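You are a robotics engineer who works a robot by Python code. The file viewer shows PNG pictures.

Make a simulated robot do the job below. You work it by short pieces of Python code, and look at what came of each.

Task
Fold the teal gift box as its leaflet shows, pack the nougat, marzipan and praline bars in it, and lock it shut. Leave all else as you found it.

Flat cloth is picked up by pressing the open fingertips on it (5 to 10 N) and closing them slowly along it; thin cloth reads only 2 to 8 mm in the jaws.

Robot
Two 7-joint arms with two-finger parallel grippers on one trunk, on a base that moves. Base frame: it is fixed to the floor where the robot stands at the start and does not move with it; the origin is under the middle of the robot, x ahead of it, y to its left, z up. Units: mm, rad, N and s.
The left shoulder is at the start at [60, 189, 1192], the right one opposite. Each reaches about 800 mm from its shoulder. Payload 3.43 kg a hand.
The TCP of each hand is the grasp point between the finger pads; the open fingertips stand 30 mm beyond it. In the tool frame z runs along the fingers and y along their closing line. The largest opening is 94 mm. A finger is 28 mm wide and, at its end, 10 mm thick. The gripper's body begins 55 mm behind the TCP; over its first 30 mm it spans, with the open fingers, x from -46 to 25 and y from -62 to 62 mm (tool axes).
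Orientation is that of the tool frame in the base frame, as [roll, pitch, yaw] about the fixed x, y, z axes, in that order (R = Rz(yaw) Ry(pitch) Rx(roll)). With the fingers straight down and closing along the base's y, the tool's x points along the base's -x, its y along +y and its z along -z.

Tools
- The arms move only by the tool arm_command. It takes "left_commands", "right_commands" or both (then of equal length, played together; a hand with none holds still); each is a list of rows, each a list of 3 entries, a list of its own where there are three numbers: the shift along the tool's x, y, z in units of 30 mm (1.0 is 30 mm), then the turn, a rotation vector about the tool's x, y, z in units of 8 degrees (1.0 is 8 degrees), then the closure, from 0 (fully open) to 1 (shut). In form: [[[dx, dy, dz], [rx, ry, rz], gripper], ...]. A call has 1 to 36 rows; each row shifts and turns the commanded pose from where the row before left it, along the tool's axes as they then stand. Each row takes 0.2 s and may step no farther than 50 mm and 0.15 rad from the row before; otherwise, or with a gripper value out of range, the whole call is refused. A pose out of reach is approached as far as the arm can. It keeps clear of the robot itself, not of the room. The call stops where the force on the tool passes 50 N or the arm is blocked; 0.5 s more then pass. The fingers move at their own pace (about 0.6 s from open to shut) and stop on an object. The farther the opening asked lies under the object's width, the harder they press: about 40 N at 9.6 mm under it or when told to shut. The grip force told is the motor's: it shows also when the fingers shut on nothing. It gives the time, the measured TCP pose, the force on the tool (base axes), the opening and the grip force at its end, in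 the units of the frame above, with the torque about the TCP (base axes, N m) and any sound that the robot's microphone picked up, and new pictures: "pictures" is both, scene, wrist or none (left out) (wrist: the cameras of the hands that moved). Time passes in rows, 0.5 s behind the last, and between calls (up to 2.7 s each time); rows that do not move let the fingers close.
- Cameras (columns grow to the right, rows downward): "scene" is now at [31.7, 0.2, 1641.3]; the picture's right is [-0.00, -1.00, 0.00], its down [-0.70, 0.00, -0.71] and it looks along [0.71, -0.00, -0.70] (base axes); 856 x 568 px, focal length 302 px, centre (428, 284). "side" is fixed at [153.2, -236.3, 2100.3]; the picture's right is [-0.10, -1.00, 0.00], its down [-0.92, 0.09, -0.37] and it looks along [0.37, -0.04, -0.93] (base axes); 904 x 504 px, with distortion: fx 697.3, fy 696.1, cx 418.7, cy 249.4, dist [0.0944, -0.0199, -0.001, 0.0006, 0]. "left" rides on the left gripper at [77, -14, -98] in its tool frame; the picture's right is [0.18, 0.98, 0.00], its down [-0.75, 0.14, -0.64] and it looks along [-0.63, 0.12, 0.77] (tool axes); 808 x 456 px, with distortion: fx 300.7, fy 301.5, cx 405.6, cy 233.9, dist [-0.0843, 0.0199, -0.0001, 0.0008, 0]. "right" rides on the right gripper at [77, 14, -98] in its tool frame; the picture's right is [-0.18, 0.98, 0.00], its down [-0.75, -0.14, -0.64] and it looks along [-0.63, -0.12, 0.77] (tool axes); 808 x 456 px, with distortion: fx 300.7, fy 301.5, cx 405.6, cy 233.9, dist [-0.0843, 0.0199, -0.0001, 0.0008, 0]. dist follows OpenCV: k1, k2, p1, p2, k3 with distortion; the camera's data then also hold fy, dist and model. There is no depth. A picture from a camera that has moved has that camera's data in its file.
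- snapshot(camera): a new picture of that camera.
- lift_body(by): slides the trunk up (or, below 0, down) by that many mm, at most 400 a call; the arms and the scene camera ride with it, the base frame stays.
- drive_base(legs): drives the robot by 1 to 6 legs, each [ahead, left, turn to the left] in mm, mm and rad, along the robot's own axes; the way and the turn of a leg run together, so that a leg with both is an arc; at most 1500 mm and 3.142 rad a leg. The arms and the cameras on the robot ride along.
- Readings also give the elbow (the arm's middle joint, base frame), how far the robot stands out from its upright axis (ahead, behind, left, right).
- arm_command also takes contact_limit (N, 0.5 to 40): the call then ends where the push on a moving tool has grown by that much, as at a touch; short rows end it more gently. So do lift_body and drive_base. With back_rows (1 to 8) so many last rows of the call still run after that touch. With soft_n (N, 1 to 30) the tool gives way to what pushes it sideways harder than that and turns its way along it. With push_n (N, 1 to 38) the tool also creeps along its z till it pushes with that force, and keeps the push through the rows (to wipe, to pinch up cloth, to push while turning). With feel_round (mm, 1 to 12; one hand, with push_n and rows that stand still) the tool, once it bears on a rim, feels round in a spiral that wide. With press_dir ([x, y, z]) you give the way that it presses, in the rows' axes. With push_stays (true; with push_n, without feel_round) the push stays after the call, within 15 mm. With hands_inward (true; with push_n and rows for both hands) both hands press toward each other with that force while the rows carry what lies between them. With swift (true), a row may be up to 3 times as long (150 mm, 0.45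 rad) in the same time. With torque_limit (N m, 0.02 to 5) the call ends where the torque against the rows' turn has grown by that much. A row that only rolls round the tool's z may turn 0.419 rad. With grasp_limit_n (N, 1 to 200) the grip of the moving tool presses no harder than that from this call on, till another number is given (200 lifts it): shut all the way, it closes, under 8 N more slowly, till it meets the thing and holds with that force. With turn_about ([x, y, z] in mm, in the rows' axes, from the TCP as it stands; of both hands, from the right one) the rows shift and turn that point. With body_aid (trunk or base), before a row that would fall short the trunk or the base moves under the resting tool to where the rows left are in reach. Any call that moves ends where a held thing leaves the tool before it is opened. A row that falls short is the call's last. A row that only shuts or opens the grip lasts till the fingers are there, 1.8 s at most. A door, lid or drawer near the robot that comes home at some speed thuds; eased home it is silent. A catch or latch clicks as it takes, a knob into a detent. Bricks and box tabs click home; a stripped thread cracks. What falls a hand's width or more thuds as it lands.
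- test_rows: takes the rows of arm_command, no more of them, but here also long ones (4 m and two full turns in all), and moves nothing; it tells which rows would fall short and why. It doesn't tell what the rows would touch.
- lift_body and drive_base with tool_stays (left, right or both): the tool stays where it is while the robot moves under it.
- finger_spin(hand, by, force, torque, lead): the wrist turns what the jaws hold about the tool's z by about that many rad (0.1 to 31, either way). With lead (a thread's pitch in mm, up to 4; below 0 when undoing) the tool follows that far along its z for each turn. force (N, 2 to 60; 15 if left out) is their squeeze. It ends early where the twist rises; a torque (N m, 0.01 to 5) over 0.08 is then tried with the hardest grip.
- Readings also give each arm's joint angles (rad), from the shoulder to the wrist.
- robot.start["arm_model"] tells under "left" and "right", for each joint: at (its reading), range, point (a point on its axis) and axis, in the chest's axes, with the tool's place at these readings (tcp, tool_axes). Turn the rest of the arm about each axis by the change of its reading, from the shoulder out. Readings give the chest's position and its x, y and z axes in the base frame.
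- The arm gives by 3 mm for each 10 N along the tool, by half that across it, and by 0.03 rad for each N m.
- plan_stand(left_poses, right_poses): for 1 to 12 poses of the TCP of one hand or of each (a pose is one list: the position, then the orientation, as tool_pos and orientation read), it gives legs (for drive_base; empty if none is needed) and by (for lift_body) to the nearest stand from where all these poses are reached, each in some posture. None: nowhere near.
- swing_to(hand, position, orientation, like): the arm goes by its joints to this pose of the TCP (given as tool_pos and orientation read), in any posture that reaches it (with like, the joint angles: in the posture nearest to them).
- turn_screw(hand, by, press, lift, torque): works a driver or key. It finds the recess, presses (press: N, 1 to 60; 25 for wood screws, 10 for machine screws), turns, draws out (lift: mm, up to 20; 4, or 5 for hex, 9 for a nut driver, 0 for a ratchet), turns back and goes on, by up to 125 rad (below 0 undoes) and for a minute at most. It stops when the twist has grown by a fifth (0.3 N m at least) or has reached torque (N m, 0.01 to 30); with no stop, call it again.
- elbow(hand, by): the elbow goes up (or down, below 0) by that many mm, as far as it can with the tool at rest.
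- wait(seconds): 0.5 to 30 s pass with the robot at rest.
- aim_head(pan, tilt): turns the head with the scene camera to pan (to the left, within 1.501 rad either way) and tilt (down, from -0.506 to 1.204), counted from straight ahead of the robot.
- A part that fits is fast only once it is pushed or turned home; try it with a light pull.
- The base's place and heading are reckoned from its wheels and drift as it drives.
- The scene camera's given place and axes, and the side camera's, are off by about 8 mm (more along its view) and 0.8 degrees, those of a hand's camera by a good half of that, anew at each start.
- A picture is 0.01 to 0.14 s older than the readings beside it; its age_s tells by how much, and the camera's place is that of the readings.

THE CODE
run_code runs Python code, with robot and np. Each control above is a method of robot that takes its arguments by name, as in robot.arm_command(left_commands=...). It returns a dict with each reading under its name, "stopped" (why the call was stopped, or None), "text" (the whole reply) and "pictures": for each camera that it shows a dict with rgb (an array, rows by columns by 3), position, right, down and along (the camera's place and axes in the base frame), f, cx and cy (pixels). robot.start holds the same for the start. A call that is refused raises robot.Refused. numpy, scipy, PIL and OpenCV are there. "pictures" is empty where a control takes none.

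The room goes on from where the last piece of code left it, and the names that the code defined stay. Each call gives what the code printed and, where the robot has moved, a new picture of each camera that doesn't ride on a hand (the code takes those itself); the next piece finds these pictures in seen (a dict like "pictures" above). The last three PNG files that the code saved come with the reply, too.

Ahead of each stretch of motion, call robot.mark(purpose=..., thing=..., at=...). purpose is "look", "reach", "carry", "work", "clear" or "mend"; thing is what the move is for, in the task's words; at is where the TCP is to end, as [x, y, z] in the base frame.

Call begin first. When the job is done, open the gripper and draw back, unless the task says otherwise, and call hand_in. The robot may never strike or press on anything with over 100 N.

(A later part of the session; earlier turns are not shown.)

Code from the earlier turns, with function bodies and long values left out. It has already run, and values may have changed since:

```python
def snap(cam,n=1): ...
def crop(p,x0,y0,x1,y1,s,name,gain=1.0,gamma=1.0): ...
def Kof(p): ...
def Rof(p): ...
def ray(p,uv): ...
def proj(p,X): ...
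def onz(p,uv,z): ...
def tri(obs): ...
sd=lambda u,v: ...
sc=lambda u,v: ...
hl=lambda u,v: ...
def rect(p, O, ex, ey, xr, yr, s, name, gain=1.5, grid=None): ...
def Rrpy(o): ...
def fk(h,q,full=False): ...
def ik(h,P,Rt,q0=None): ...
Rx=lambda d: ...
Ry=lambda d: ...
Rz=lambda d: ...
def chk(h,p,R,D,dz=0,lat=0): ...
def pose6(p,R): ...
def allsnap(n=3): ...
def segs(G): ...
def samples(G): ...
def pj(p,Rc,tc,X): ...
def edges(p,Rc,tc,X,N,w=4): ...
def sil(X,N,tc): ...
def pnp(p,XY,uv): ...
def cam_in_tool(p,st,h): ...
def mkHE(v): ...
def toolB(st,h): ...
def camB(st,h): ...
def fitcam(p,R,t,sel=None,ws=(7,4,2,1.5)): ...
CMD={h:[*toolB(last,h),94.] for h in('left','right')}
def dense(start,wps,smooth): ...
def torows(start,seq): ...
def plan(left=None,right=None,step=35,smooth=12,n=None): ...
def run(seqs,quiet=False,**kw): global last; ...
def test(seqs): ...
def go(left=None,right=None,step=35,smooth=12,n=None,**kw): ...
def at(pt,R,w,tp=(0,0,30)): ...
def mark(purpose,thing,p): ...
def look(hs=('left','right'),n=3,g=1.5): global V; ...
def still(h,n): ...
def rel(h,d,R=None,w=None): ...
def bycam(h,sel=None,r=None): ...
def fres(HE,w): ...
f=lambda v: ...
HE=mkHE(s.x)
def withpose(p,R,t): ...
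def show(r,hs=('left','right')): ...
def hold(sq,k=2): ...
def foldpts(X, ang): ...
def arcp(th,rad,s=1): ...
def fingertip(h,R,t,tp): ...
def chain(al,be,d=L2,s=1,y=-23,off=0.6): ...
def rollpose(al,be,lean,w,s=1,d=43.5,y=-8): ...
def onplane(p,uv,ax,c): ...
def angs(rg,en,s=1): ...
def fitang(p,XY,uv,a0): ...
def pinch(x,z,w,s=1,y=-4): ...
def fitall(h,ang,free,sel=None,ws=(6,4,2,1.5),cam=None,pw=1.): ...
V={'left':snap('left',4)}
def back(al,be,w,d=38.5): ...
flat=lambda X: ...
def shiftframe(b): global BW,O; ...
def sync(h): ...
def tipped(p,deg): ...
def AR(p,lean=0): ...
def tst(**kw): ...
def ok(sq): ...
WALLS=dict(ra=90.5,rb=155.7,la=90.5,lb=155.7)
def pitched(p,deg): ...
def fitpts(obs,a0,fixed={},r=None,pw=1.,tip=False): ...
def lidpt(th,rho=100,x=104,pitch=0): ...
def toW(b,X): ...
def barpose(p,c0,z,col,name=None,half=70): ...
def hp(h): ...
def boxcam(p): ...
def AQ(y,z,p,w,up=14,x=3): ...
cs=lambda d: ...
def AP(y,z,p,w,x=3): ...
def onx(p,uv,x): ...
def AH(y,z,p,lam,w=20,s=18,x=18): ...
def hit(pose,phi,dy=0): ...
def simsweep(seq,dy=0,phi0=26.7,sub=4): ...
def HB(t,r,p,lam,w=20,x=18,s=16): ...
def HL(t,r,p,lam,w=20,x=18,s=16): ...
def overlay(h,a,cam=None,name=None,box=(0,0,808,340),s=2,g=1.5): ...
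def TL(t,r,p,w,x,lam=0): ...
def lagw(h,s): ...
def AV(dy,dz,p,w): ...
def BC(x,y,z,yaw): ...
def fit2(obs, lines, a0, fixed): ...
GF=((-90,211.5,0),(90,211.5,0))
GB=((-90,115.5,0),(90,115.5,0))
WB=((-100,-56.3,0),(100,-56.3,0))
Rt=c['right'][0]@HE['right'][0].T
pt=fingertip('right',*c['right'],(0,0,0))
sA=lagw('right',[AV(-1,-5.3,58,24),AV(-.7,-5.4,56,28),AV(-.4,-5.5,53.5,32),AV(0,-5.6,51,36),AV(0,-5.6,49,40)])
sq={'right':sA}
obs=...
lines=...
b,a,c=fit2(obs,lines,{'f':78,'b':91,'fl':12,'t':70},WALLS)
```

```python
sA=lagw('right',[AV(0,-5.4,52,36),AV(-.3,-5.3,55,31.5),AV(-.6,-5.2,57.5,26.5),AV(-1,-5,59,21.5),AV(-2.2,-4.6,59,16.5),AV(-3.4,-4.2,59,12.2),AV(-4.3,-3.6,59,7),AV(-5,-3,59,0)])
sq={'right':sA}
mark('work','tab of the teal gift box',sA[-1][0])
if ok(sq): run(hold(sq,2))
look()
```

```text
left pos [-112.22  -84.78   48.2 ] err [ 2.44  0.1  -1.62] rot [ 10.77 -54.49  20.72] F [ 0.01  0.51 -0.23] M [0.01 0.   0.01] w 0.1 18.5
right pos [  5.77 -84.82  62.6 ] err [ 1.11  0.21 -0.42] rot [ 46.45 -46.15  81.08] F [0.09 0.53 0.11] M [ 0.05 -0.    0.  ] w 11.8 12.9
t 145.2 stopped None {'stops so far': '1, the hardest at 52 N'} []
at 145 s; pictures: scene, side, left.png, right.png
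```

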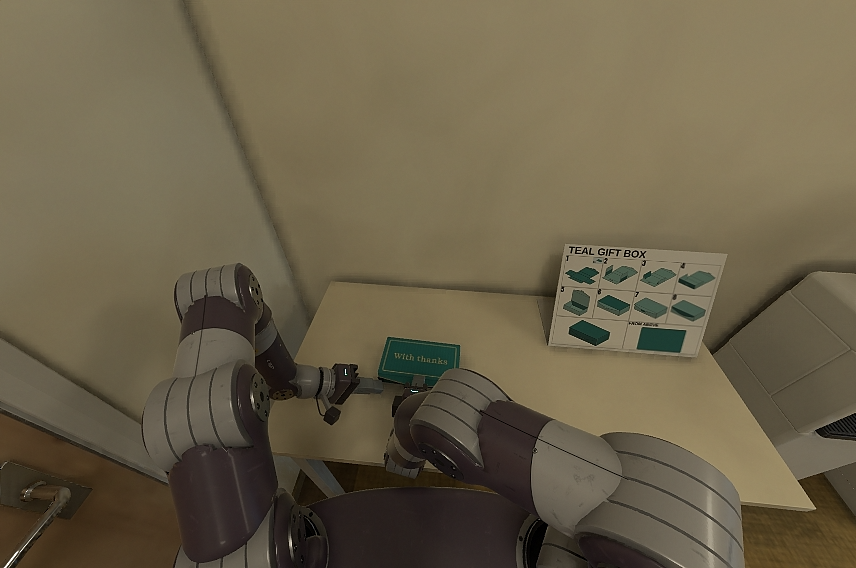

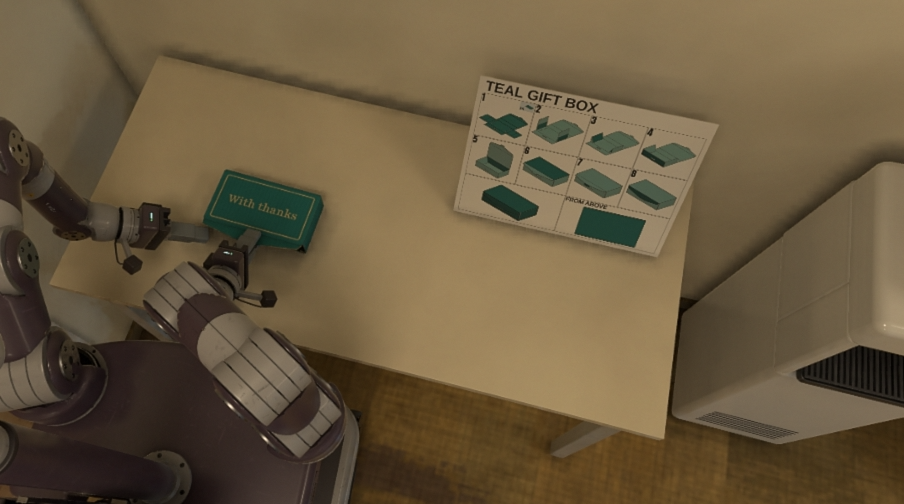

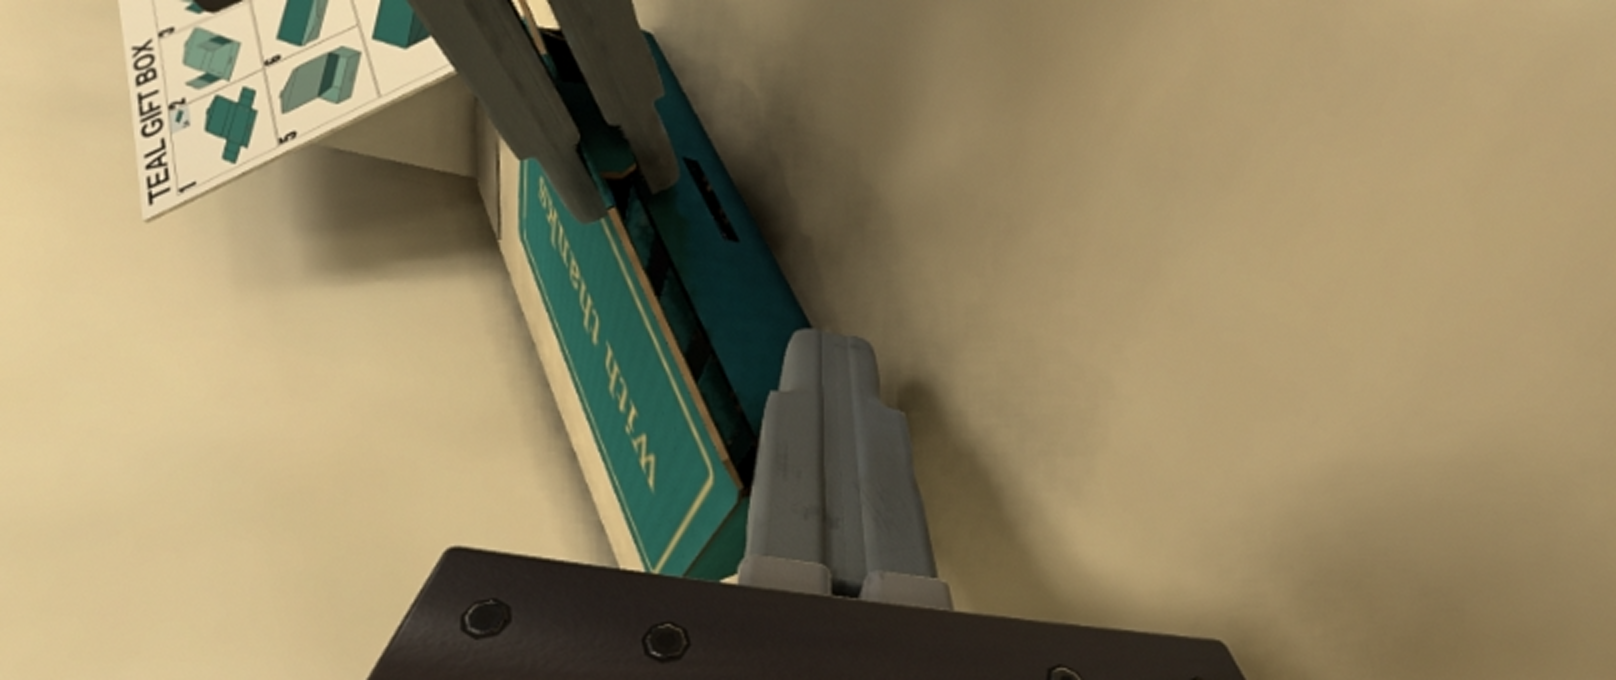

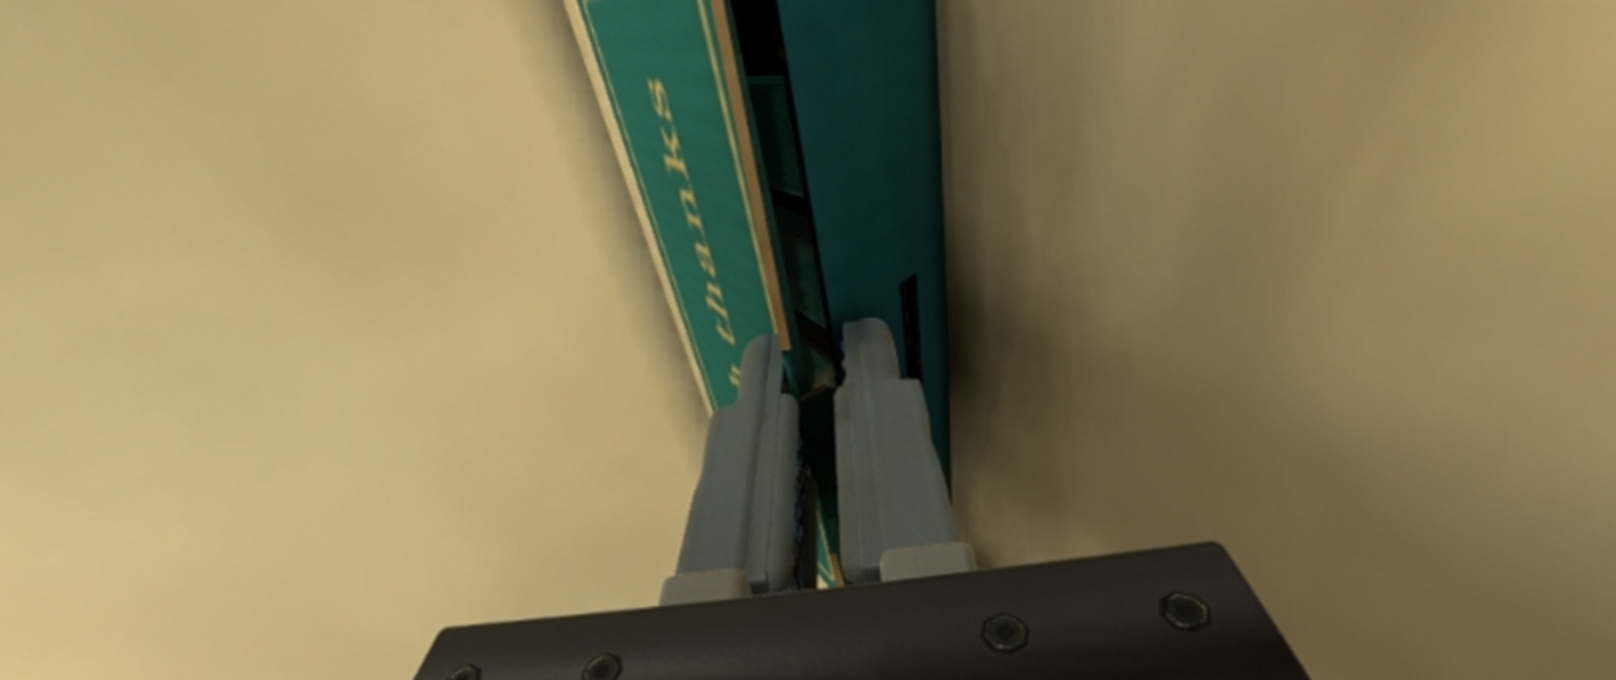

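```python
obs={'right':[((30,251),(784,349)),((19.5,-70.1,0),(916,273)),((19.5,-77.1,0),(898,284)),((18,252),(803,398))],
'left':[((-92,211.5,0),(711,478)),((-19.5,-70.1,0),(740,241)),((-19.5,-77.1,0),(724,241)),((19.5,-70.1,0),(698,161)),((19.5,-77.1,0),(683,158)),((-30,251),(613,208)),((-18,252),(605,177)),((-13.5,263.7),(636,168)),((102,-56),(651,33)),((-97.5,233.5),(725,459)),((-104,219),(741,489))]}
lines={'right':[GF+(u,) for u in [(706,3),(735,150)]]+[WB+(u,) for u in [(937,10),(950,450)]]+[((-100,-103,0),(100,-103,0),u) for u in [(778,5),(830,310)]],'left':[GF+(u,) for u in [(606,225)]]+[WB+((810,325),)]}
b,a,c=fit2(obs,lines,{'f':78,'b':91,'l':87,'fl':-25,'t':100},WALLS)
Rt=c['right'][0]@HE['right'][0].T;pt=fingertip('right',*c['right'],(0,0,0))
print('tip,T,F in tool',(foldpts([[0,263.7,.6],[0,251,.6],[0,220,.6]],a)-pt)@Rt)
overlay('right',a,c['right'],box=(350,120,490,290),s=8,g=3)
overlay('left',a,c['left'],box=(260,0,400,140),s=9,g=3)
```

```text
box [ 4.04  7.79 -2.18] {'f': 74.0, 'b': 90.4, 'l': 89.1, 'fl': -25.9, 't': 122.8} res [ 1.2  0.4 -0.3 -0.3  0.6 -0.2 -0.8 -0.2  1.3 -0.5  0.   0.  -0.2  0.5  1.4 -4.  -0.1  0.8 -0.1 -0.8 -0.3  0.1 -0.8 -0.9  0.1  0.7 -1.4 -0.3  1.   0.3  0.7
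  0.6 -0.2 -0.1 -0.4  3.6 -0.4  0. ]
rear pad [  5.21 -63.25  53.32] front pad [  5.45 -69.2   43.13] B corner [-91.57 -71.95  39.55]
L,F,T,tip,walltop [[55.7, 50.1], [-58.8, 51.1], [-86.6, 64.9], [-85.2, 52.3], [-69.0, 45.8]]
tip,T,F in tool [[-6.07  5.96 11.81]
 [-6.13 -4.23  4.23]
 [-5.03 -6.31 35.14]]
at 145 s; pictures: right_ov.png, left_ov.png
```

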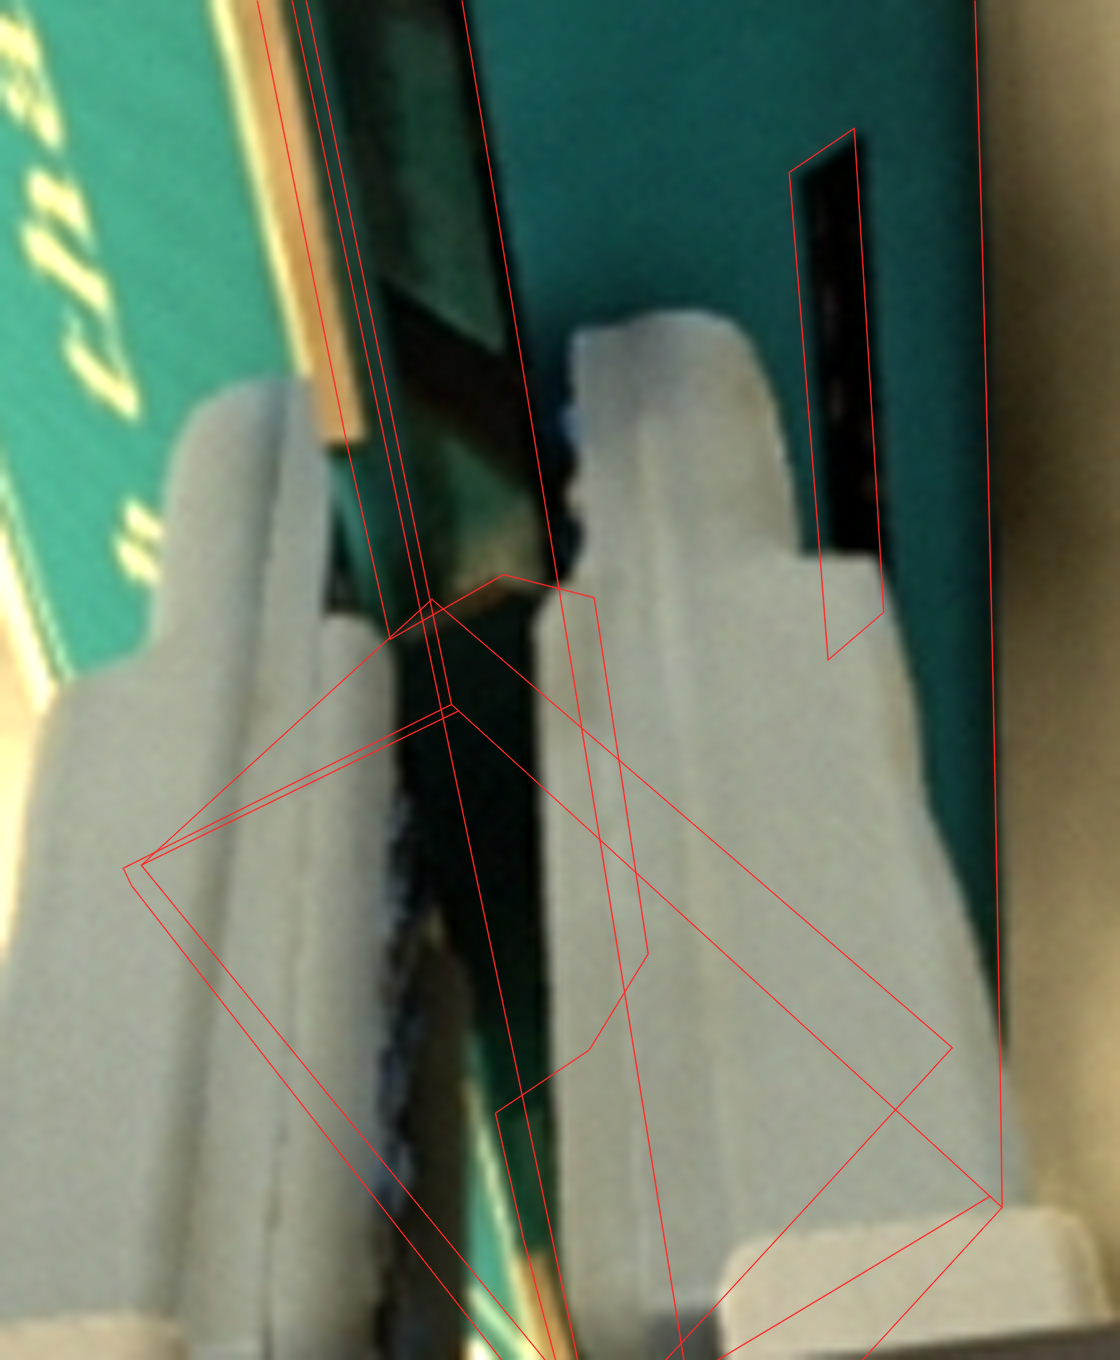

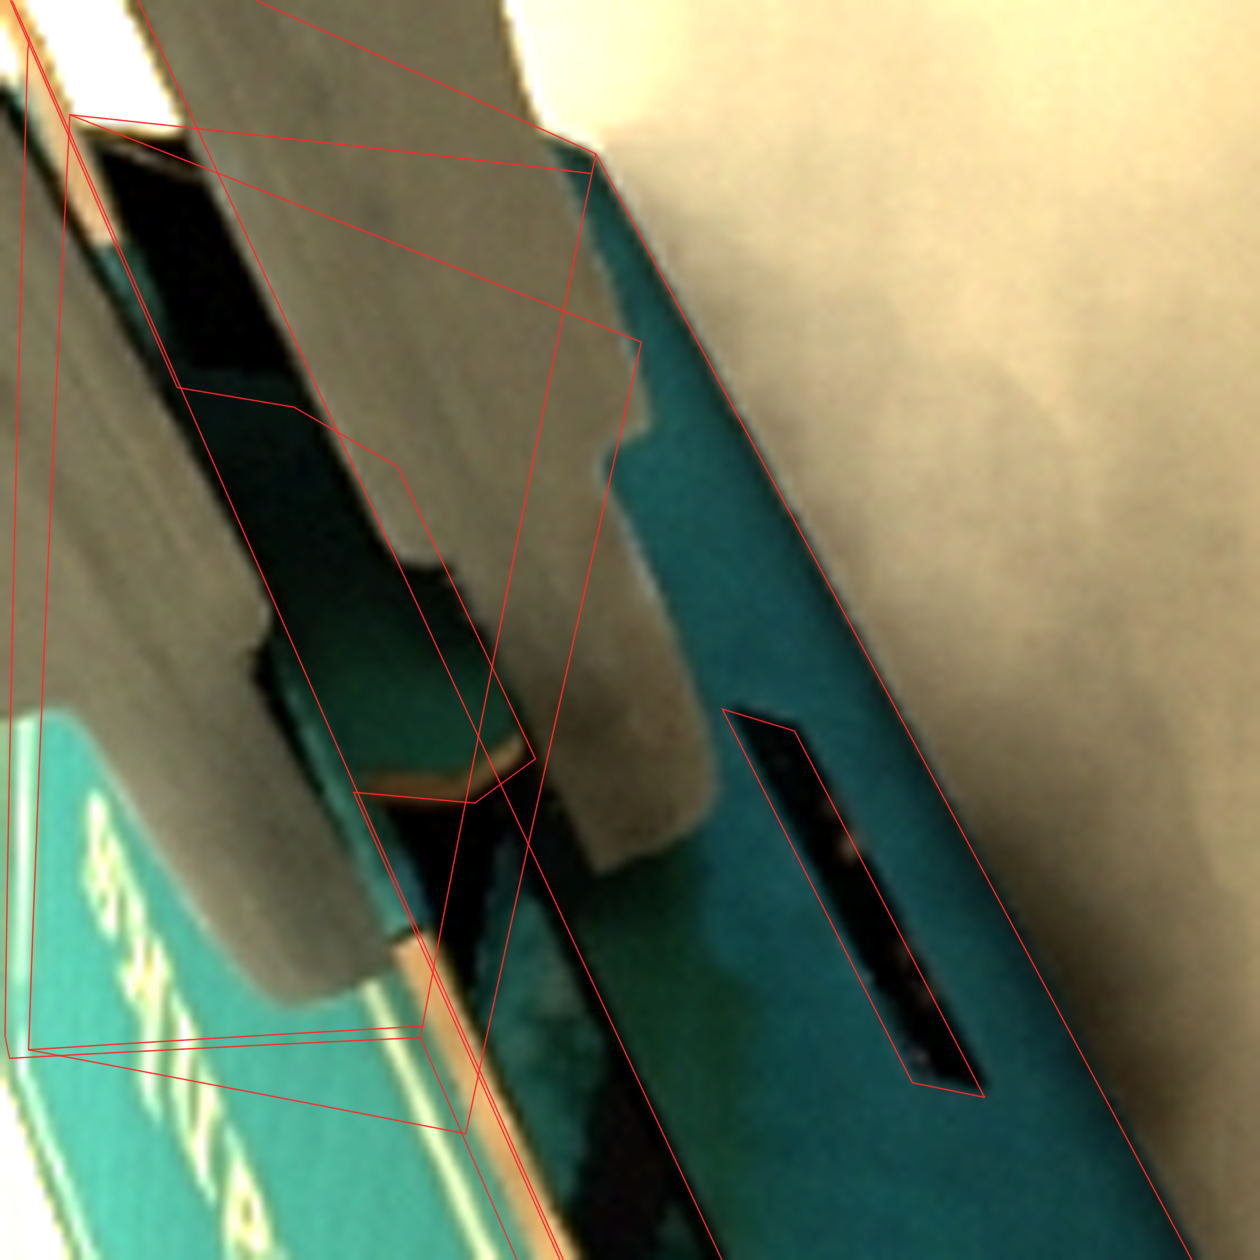

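```python
sA=[AV(-2,-1,58,12.2),AV(-2,-3,55,17),AV(-2,-4,51,22),AV(-2,-4.6,47,27),AV(-2,-5,44,32),AV(-2,-5,42,36)]
sA=lagw('right',sA);sA[0]=(sA[0][0],sA[0][1],12.2)
sq={'right':sA}
mark('mend','tab of the teal gift box',sA[-1][0])
if ok(sq): run(sq)
look()
```

```text
left pos [-111.95  -85.22   48.3 ] err [ 2.71 -0.33 -1.52] rot [ 10.77 -54.49  20.72] F [-0.03 -1.39  0.  ] M [ 0.02 -0.02 -0.04] w 0.1 17.9
right pos [  5.12 -89.52  59.5 ] err [0.47 0.25 3.68] rot [ 33.84 -33.3   85.14] F [ 1.21 -0.41 10.6 ] M [ 0.35 -0.09 -0.03] w 36.9 3.3
t 146.7 stopped None {'stops so far': '1, the hardest at 52 N'} []
at 147 s; pictures: scene, side, left.png, right.png
```

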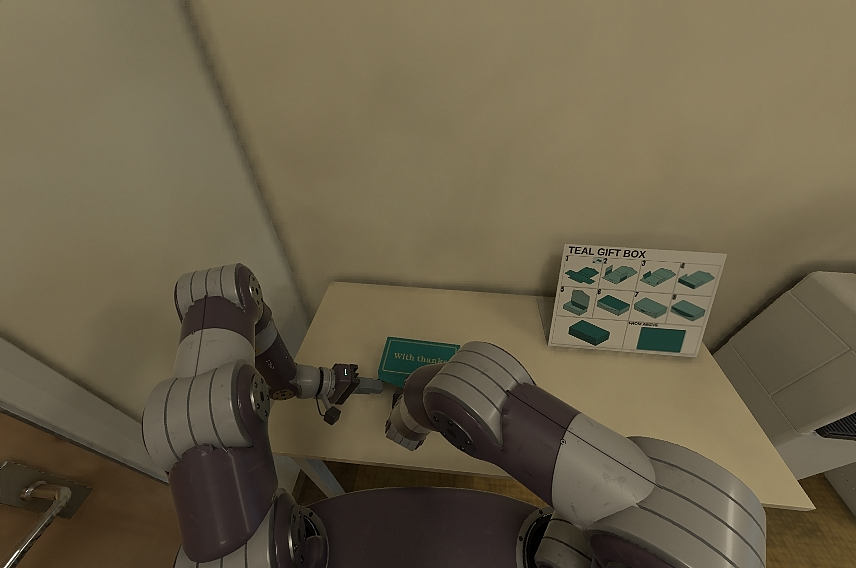

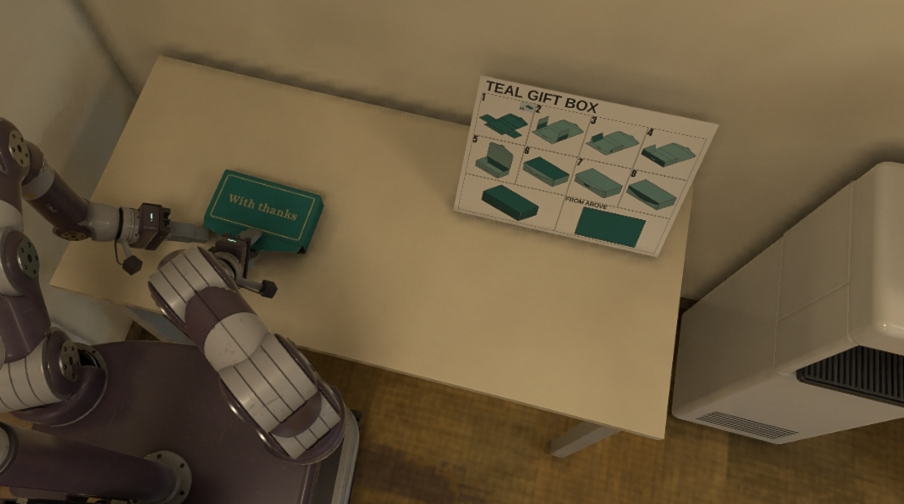

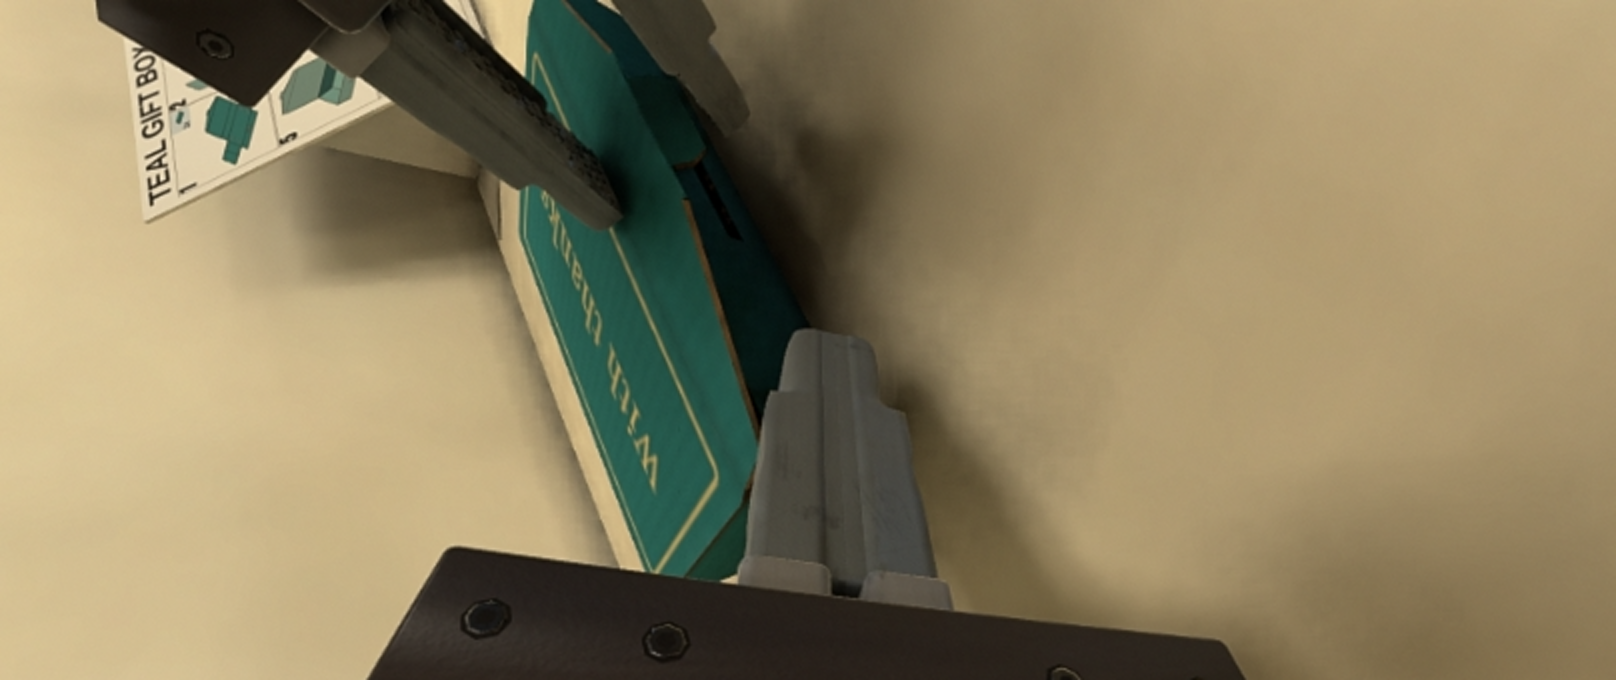

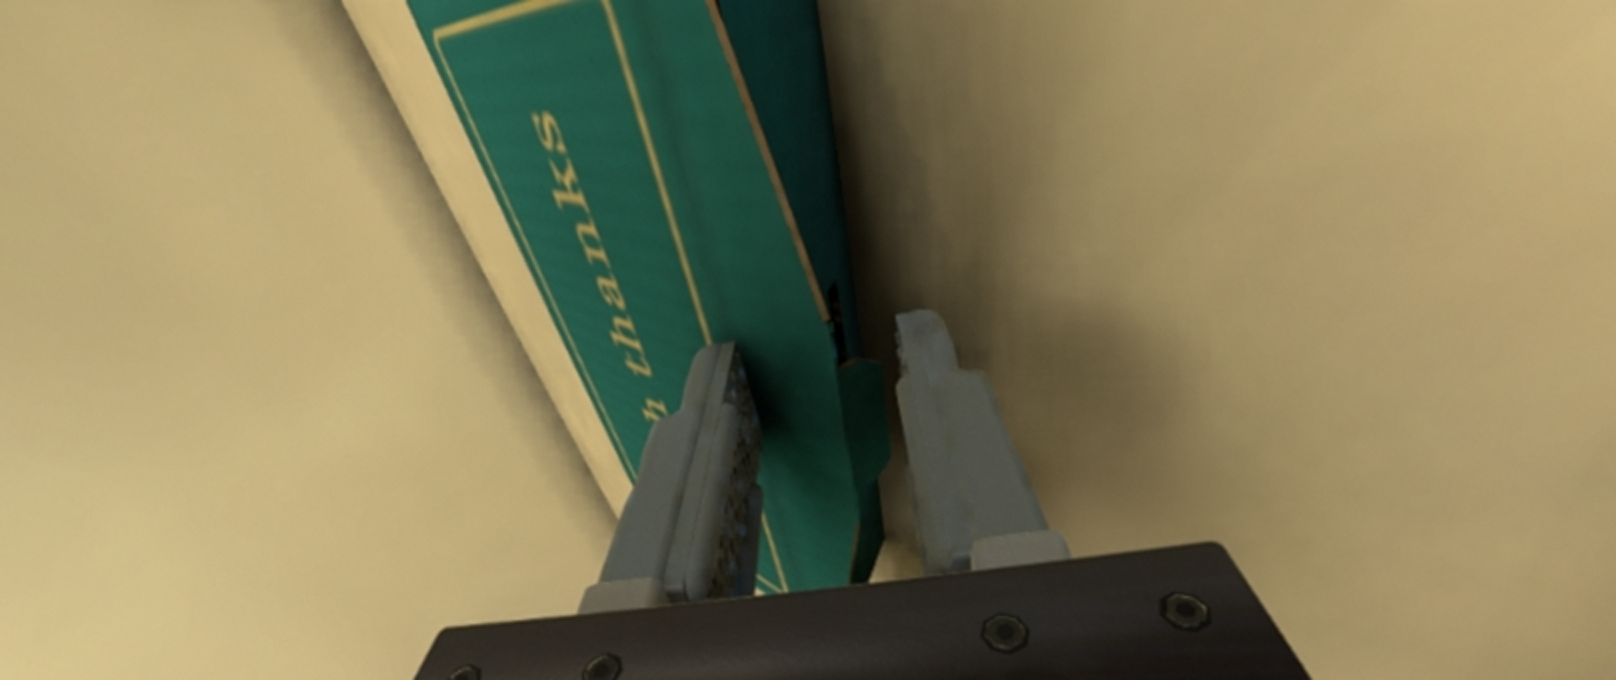

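```python
obs={'right':[((92,115.5,0),(436,38)),((30,251),(826,320)),((19.5,-70.1,0),(836,280)),((18,252),(839,365)),((13.5,263.7),(882,365)),((-13.5,263.7),(891,457)),((-18,252),(857,487)),((-30,251),(860,523)),((-102,-56),(885,540))],
'left':[((-92,211.5,0),(716,477)),((92,211.5,0),(535,54)),((-19.5,-70.1,0),(743,240)),((-30,251),(687,201)),((-18,252),(673,168)),((-13.5,263.7),(706,151))]}
lines={'right':[GF+(u,) for u in [(606,3),(708,340),(785,590)]]+[WB+(u,) for u in [(818,10),(859,340)]],'left':[GF+(u,) for u in [(611,232)]]+[WB+((810,325),)]}
b,a,c=fit2(obs,lines,{'f':70,'b':91,'fl':12,'t':70},WALLS)
def intool():
    Rt=c['right'][0]@HE['right'][0].T;pt=fingertip('right',*c['right'],(0,0,0))
    print('tip,T,F in tool',((foldpts([[0,263.7,.6],[0,251,.6],[0,220,.6]],a)-pt)@Rt).round(1).tolist())
intool()
```

```text
box [ 2.62  7.02 -1.87] {'f': 65.3, 'b': 90.7, 'fl': 7.7, 't': 67.5} res [-0.7  0.4  0.2  0.3  0.4  0.3 -0.4  1.5  0.3 -0.3  0.3 -1.7 -0.1  0.1 -0.6 -0.9 -0.3  0.3 -0.1  0.1 -0.2  0.1 -0.9  1.  -1.2 -0.2 -0.4  0.3  1.1 -0.9  0.3
 -0.1  0.5  0.5 -0.7 -0.1  0.6]
rear pad [  5.29 -62.34  48.62] front pad [  6.12 -89.28  23.43] B corner [-89.54 -71.04  38.32]
L,F,T,tip,walltop [[55.4, 50.1], [-59.1, 49.7], [-89.8, 45.5], [-93.0, 33.2], [-75.6, 43.3]]
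tip,T,F in tool [[-6.3, 14.4, 20.5], [-6.2, 3.7, 13.7], [-5.2, -21.6, 31.5]]
at 147 s; pictures: none, as the robot has not moved
```

```python
sA=lagw('right',[AV(-2,-5.3,42,32.5),AV(-2,-5.5,42,29),AV(-2,-5.5,42.5,25.5),AV(-2,-5.5,44,22),AV(-2,-5.3,48,18.5),AV(-2.3,-5,53,15.3),AV(-2.8,-4.6,57.5,12.1),AV(-3.4,-4,59,7),AV(-4,-3.3,59,2.4)])
sA[-1]=(sA[-1][0],sA[-1][1],0)
sq={'right':sA}
mark('work','tab of the teal gift box',sA[-1][0])
if ok(sq): run(hold(sq,1))
look()
```

```text
left pos [-112.93  -86.63   49.1 ] err [ 1.73 -1.75 -0.72] rot [ 10.77 -54.49  20.72] F [0.18 0.07 0.27] M [-0.03  0.01 -0.01] w 0.1 18.8
right pos [  3.74 -87.15  66.2 ] err [-0.92 -2.5   4.51] rot [ 47.45 -46.78  80.18] F [ 1.8   0.97 11.57] M [ 0.53 -0.01 -0.18] w 2.2 29.3
t 150.0 stopped None {'stops so far': '1, the hardest at 52 N'} []
at 150 s; pictures: scene, side, left.png, right.png
```

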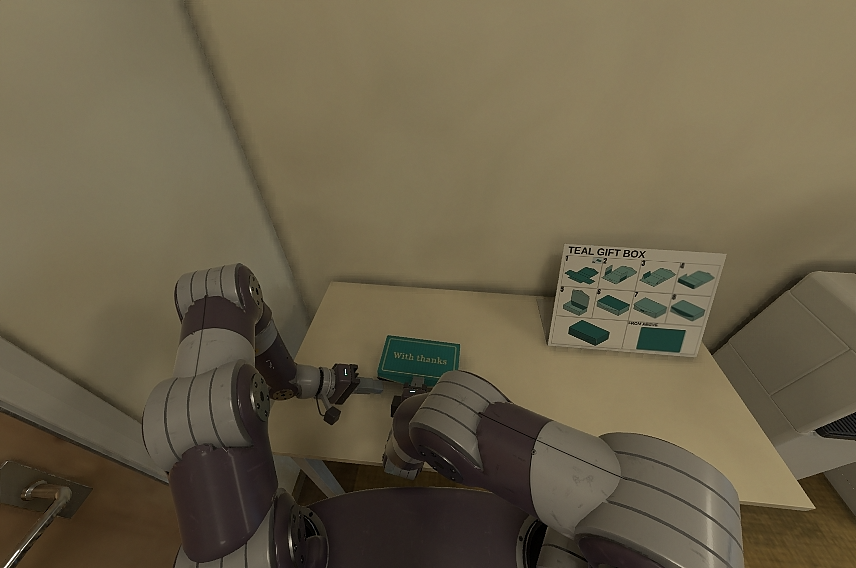

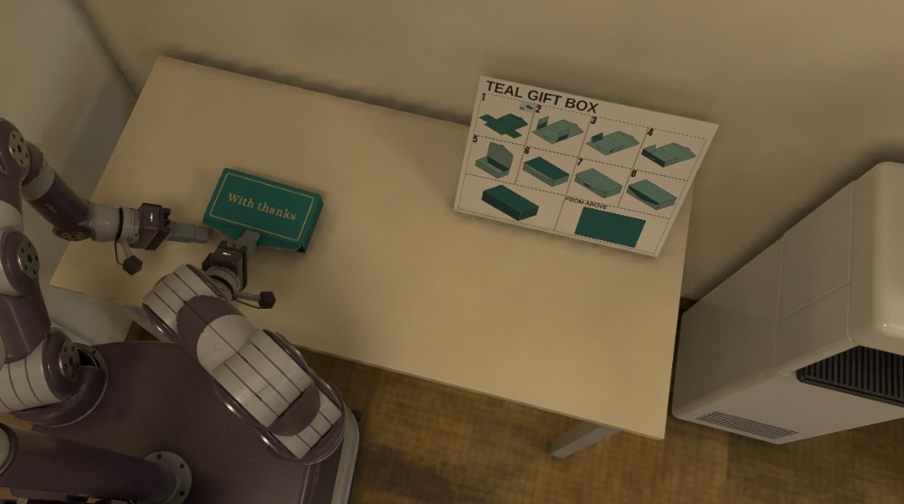

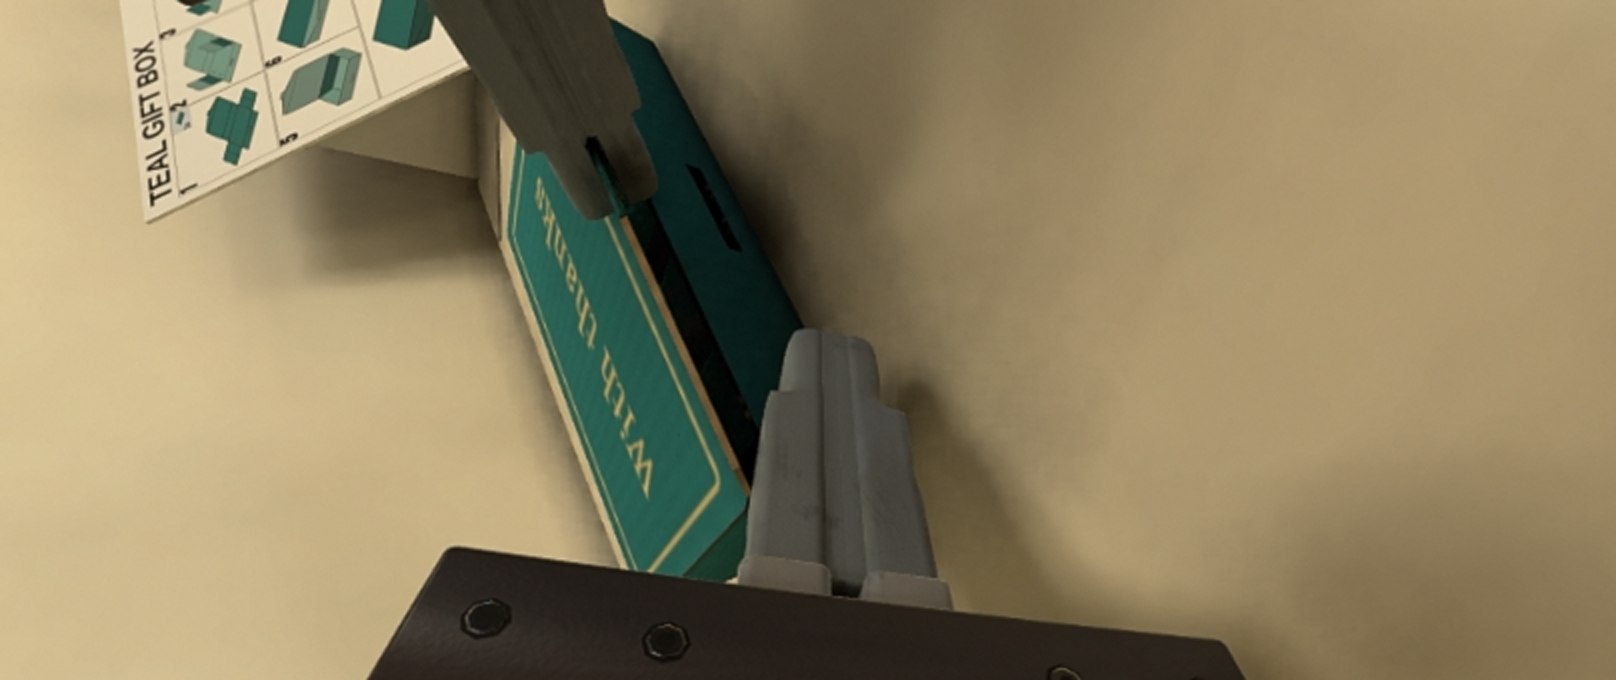

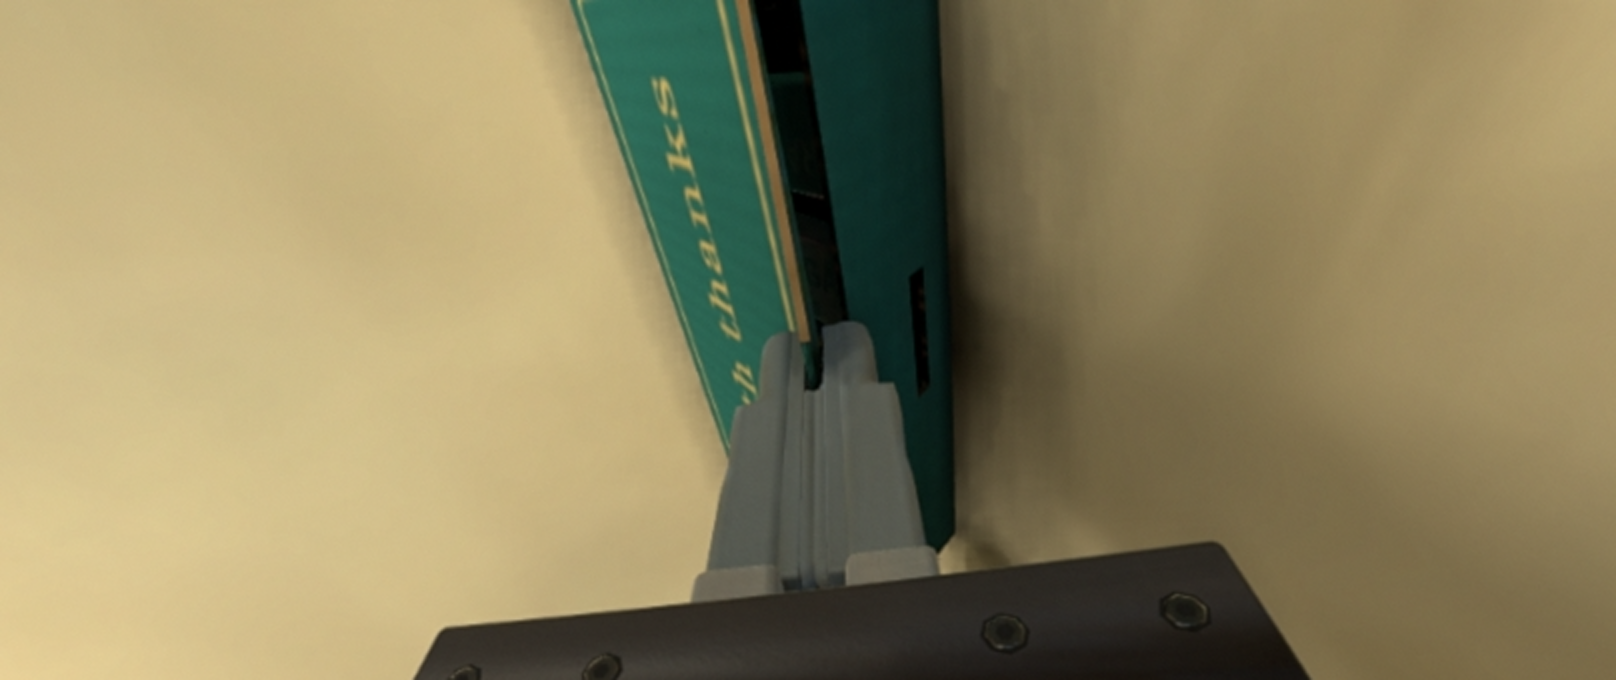

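```python
CMD['right'][2]=2.4
sA=lagw('right',[AV(-4,-3.5,57,9),AV(-4,-4,52,16),AV(-4,-4.3,46,23),AV(-4,-4.5,39,29),AV(-4,-4.5,31,33),AV(-4,-4.5,23,33),AV(-4,-4.5,15,33),AV(-4,-4.3,7,33),AV(-4,-3.8,-1,33),AV(-4,-3,-7,33),AV(-4,-2.5,-10,33)])[:-1]
sA[0]=(sA[0][0],sA[0][1],5)
sq={'right':sA}
mark('reach','flap of the teal gift box',sA[-1][0])
if ok(sq): run(sq)
look()
```

```text
left pos [-112.02  -85.03   47.8 ] err [ 2.64 -0.14 -2.02] rot [ 10.77 -54.49  20.72] F [-0.56 -0.52 -0.6 ] M [0.   0.   0.03] w 0.1 18.2
right pos [  4.56 -69.64  82.1 ] err [-0.1  -0.28  1.62] rot [-7.07  8.   89.55] F [-0.34 -0.23  2.1 ] M [ 0.05 -0.02  0.  ] w 32.9 0.0
t 152.5 stopped None {'stops so far': '1, the hardest at 52 N'} []
at 152 s; pictures: scene, side, left.png, right.png
```

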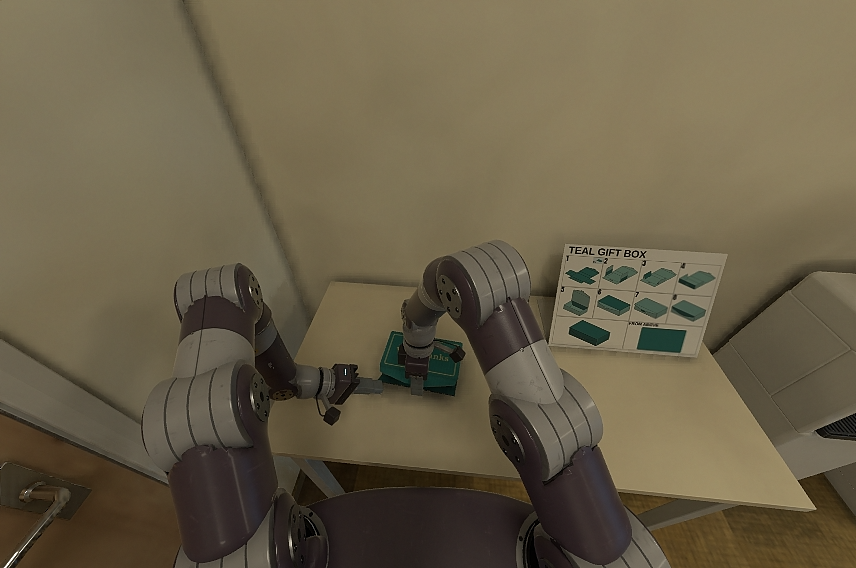

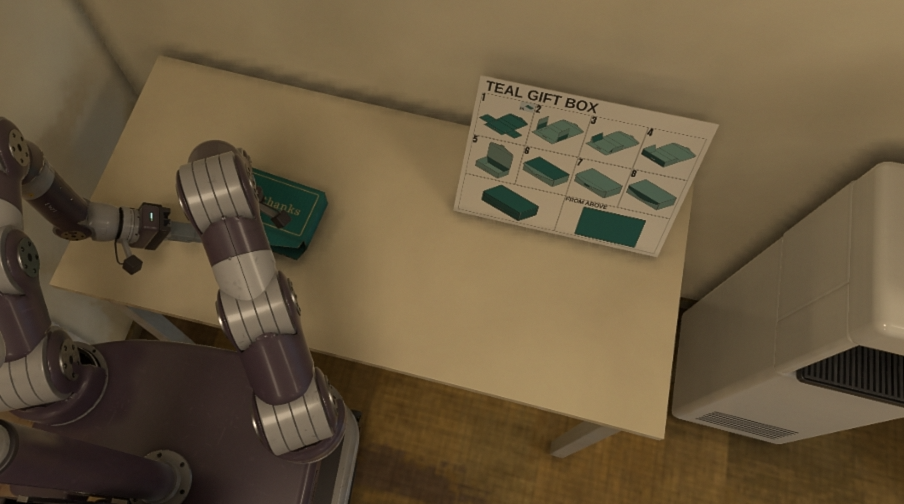

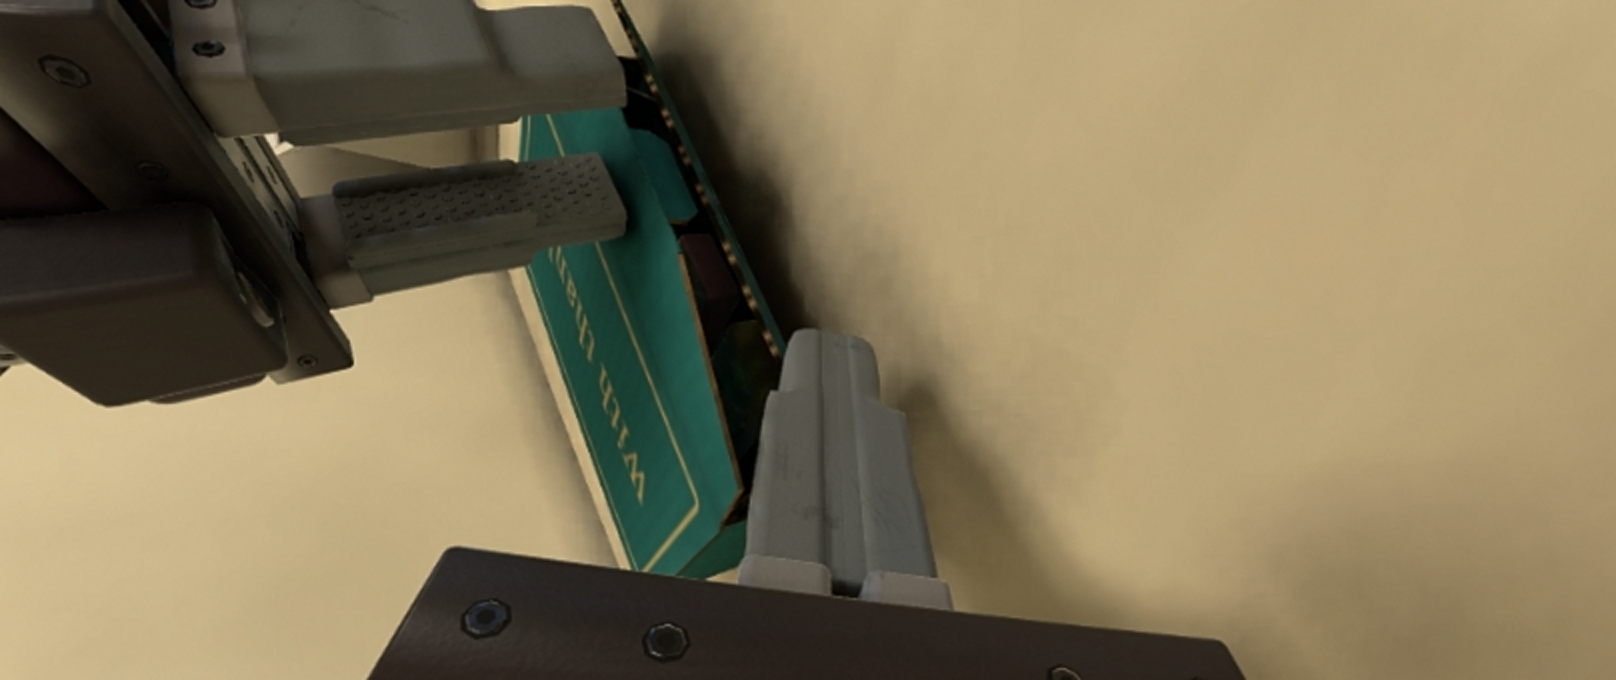

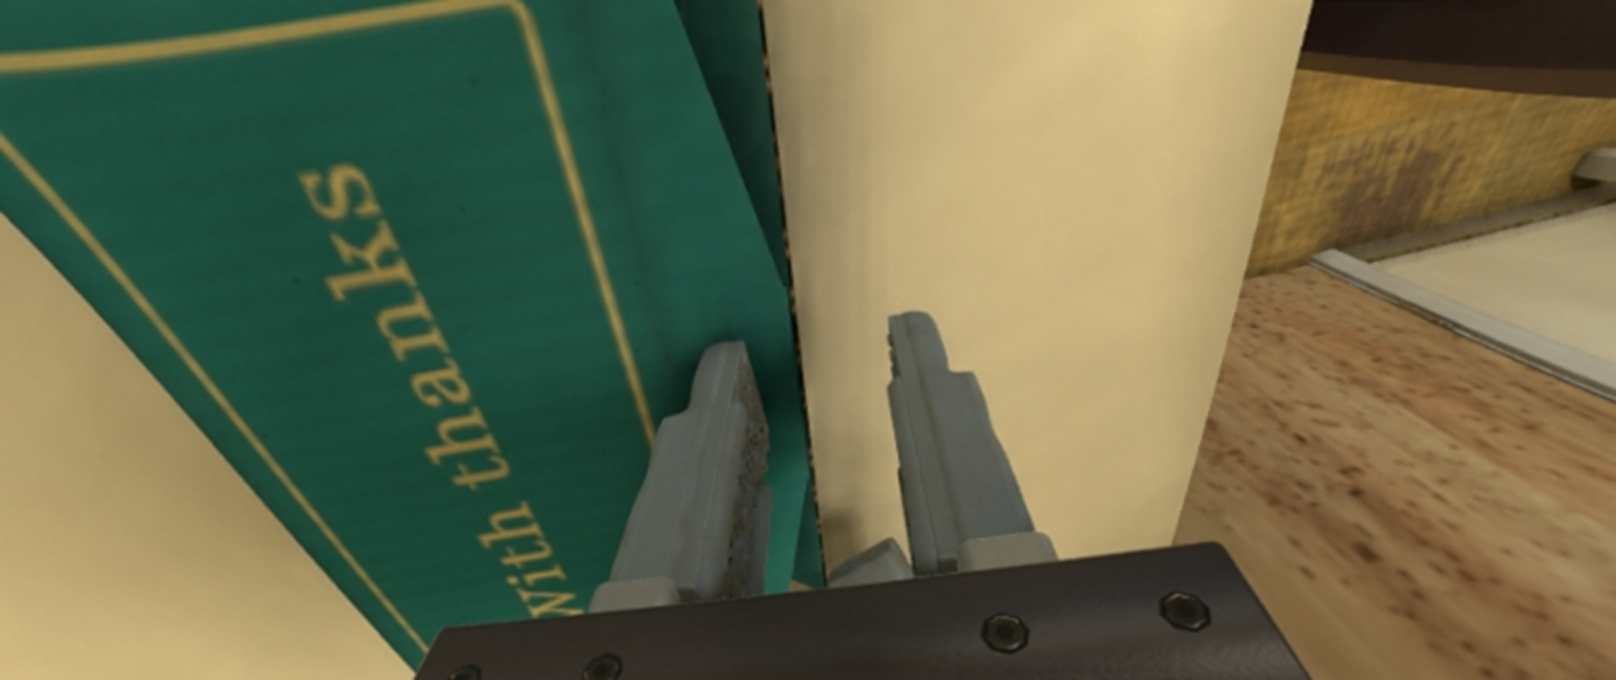

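```python
look(n=6)
obs={'right':[((92,211.5,0),(517,1)),((30,251),(783,286)),((-30,251),(805,480))],
'left':[((-92,211.5,0),(696,508)),((-30,251),(681,255)),((-18,252),(669,222)),((-13.5,263.7),(697,212)),((18,252),(628,129)),((-97.5,233.5),(741,490)),((-104,219),(722,525))]}
WT=((-100,-103,.6),(100,-103,.6))
lines={'right':[GF+(u,) for u in [(545,95),(652,440)]]+[GB+(u,) for u in [(3,145),(422,650)]]+[((92,120,0),(92,200,0),u) for u in [(3,62),(450,8)]]+[WT+(u,) for u in [(761,5),(823,570)]],'left':[GF+(u,) for u in [(547,117),(598,245)]]+[WT+(u,) for u in [(618,5),(774,350)]]}
b,a,c=fit2(obs,lines,{'f':46,'b':91,'fl':12,'t':85},WALLS);intool()
overlay('left',a,c['left'],box=(260,0,400,280),s=5,g=2.6)
crop(seen['scene'],340,310,500,420,8,'scene.png',1.7)
```

```text
box [ 6.51 22.25 -5.81] {'f': 38.5, 'b': 90.0, 'fl': 11.3, 't': 86.0} res [ 1.1 -1.1 -1.3  1.2 -0.4 -1.  -0.9  0.   1.6 -0.1 -1.  -0.4  0.4 -0.3  1.4 -3.1 -0.7 -0.4 -0.3 -0.2  0.2  0.1  0.7  0.9 -1.7  0.4  0.2  2.3 -0.6  0.2  0.5
 -0.5]
rear pad [  6.57 -80.45  48.94] front pad [   9.76 -112.76   54.26] B corner [-87.45 -91.5   38.46]
L,F,T,tip,walltop [[56.0, 50.1], [-58.5, 49.7], [-88.9, 43.5], [-87.3, 30.9], [-92.8, 29.9]]
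tip,T,F in tool [[-7.1, -13.3, 48.8], [-7.3, -9.7, 36.7], [-4.4, -38.5, 25.7]]
at 152 s; pictures: right.png, left_ov.png, scene.png
```

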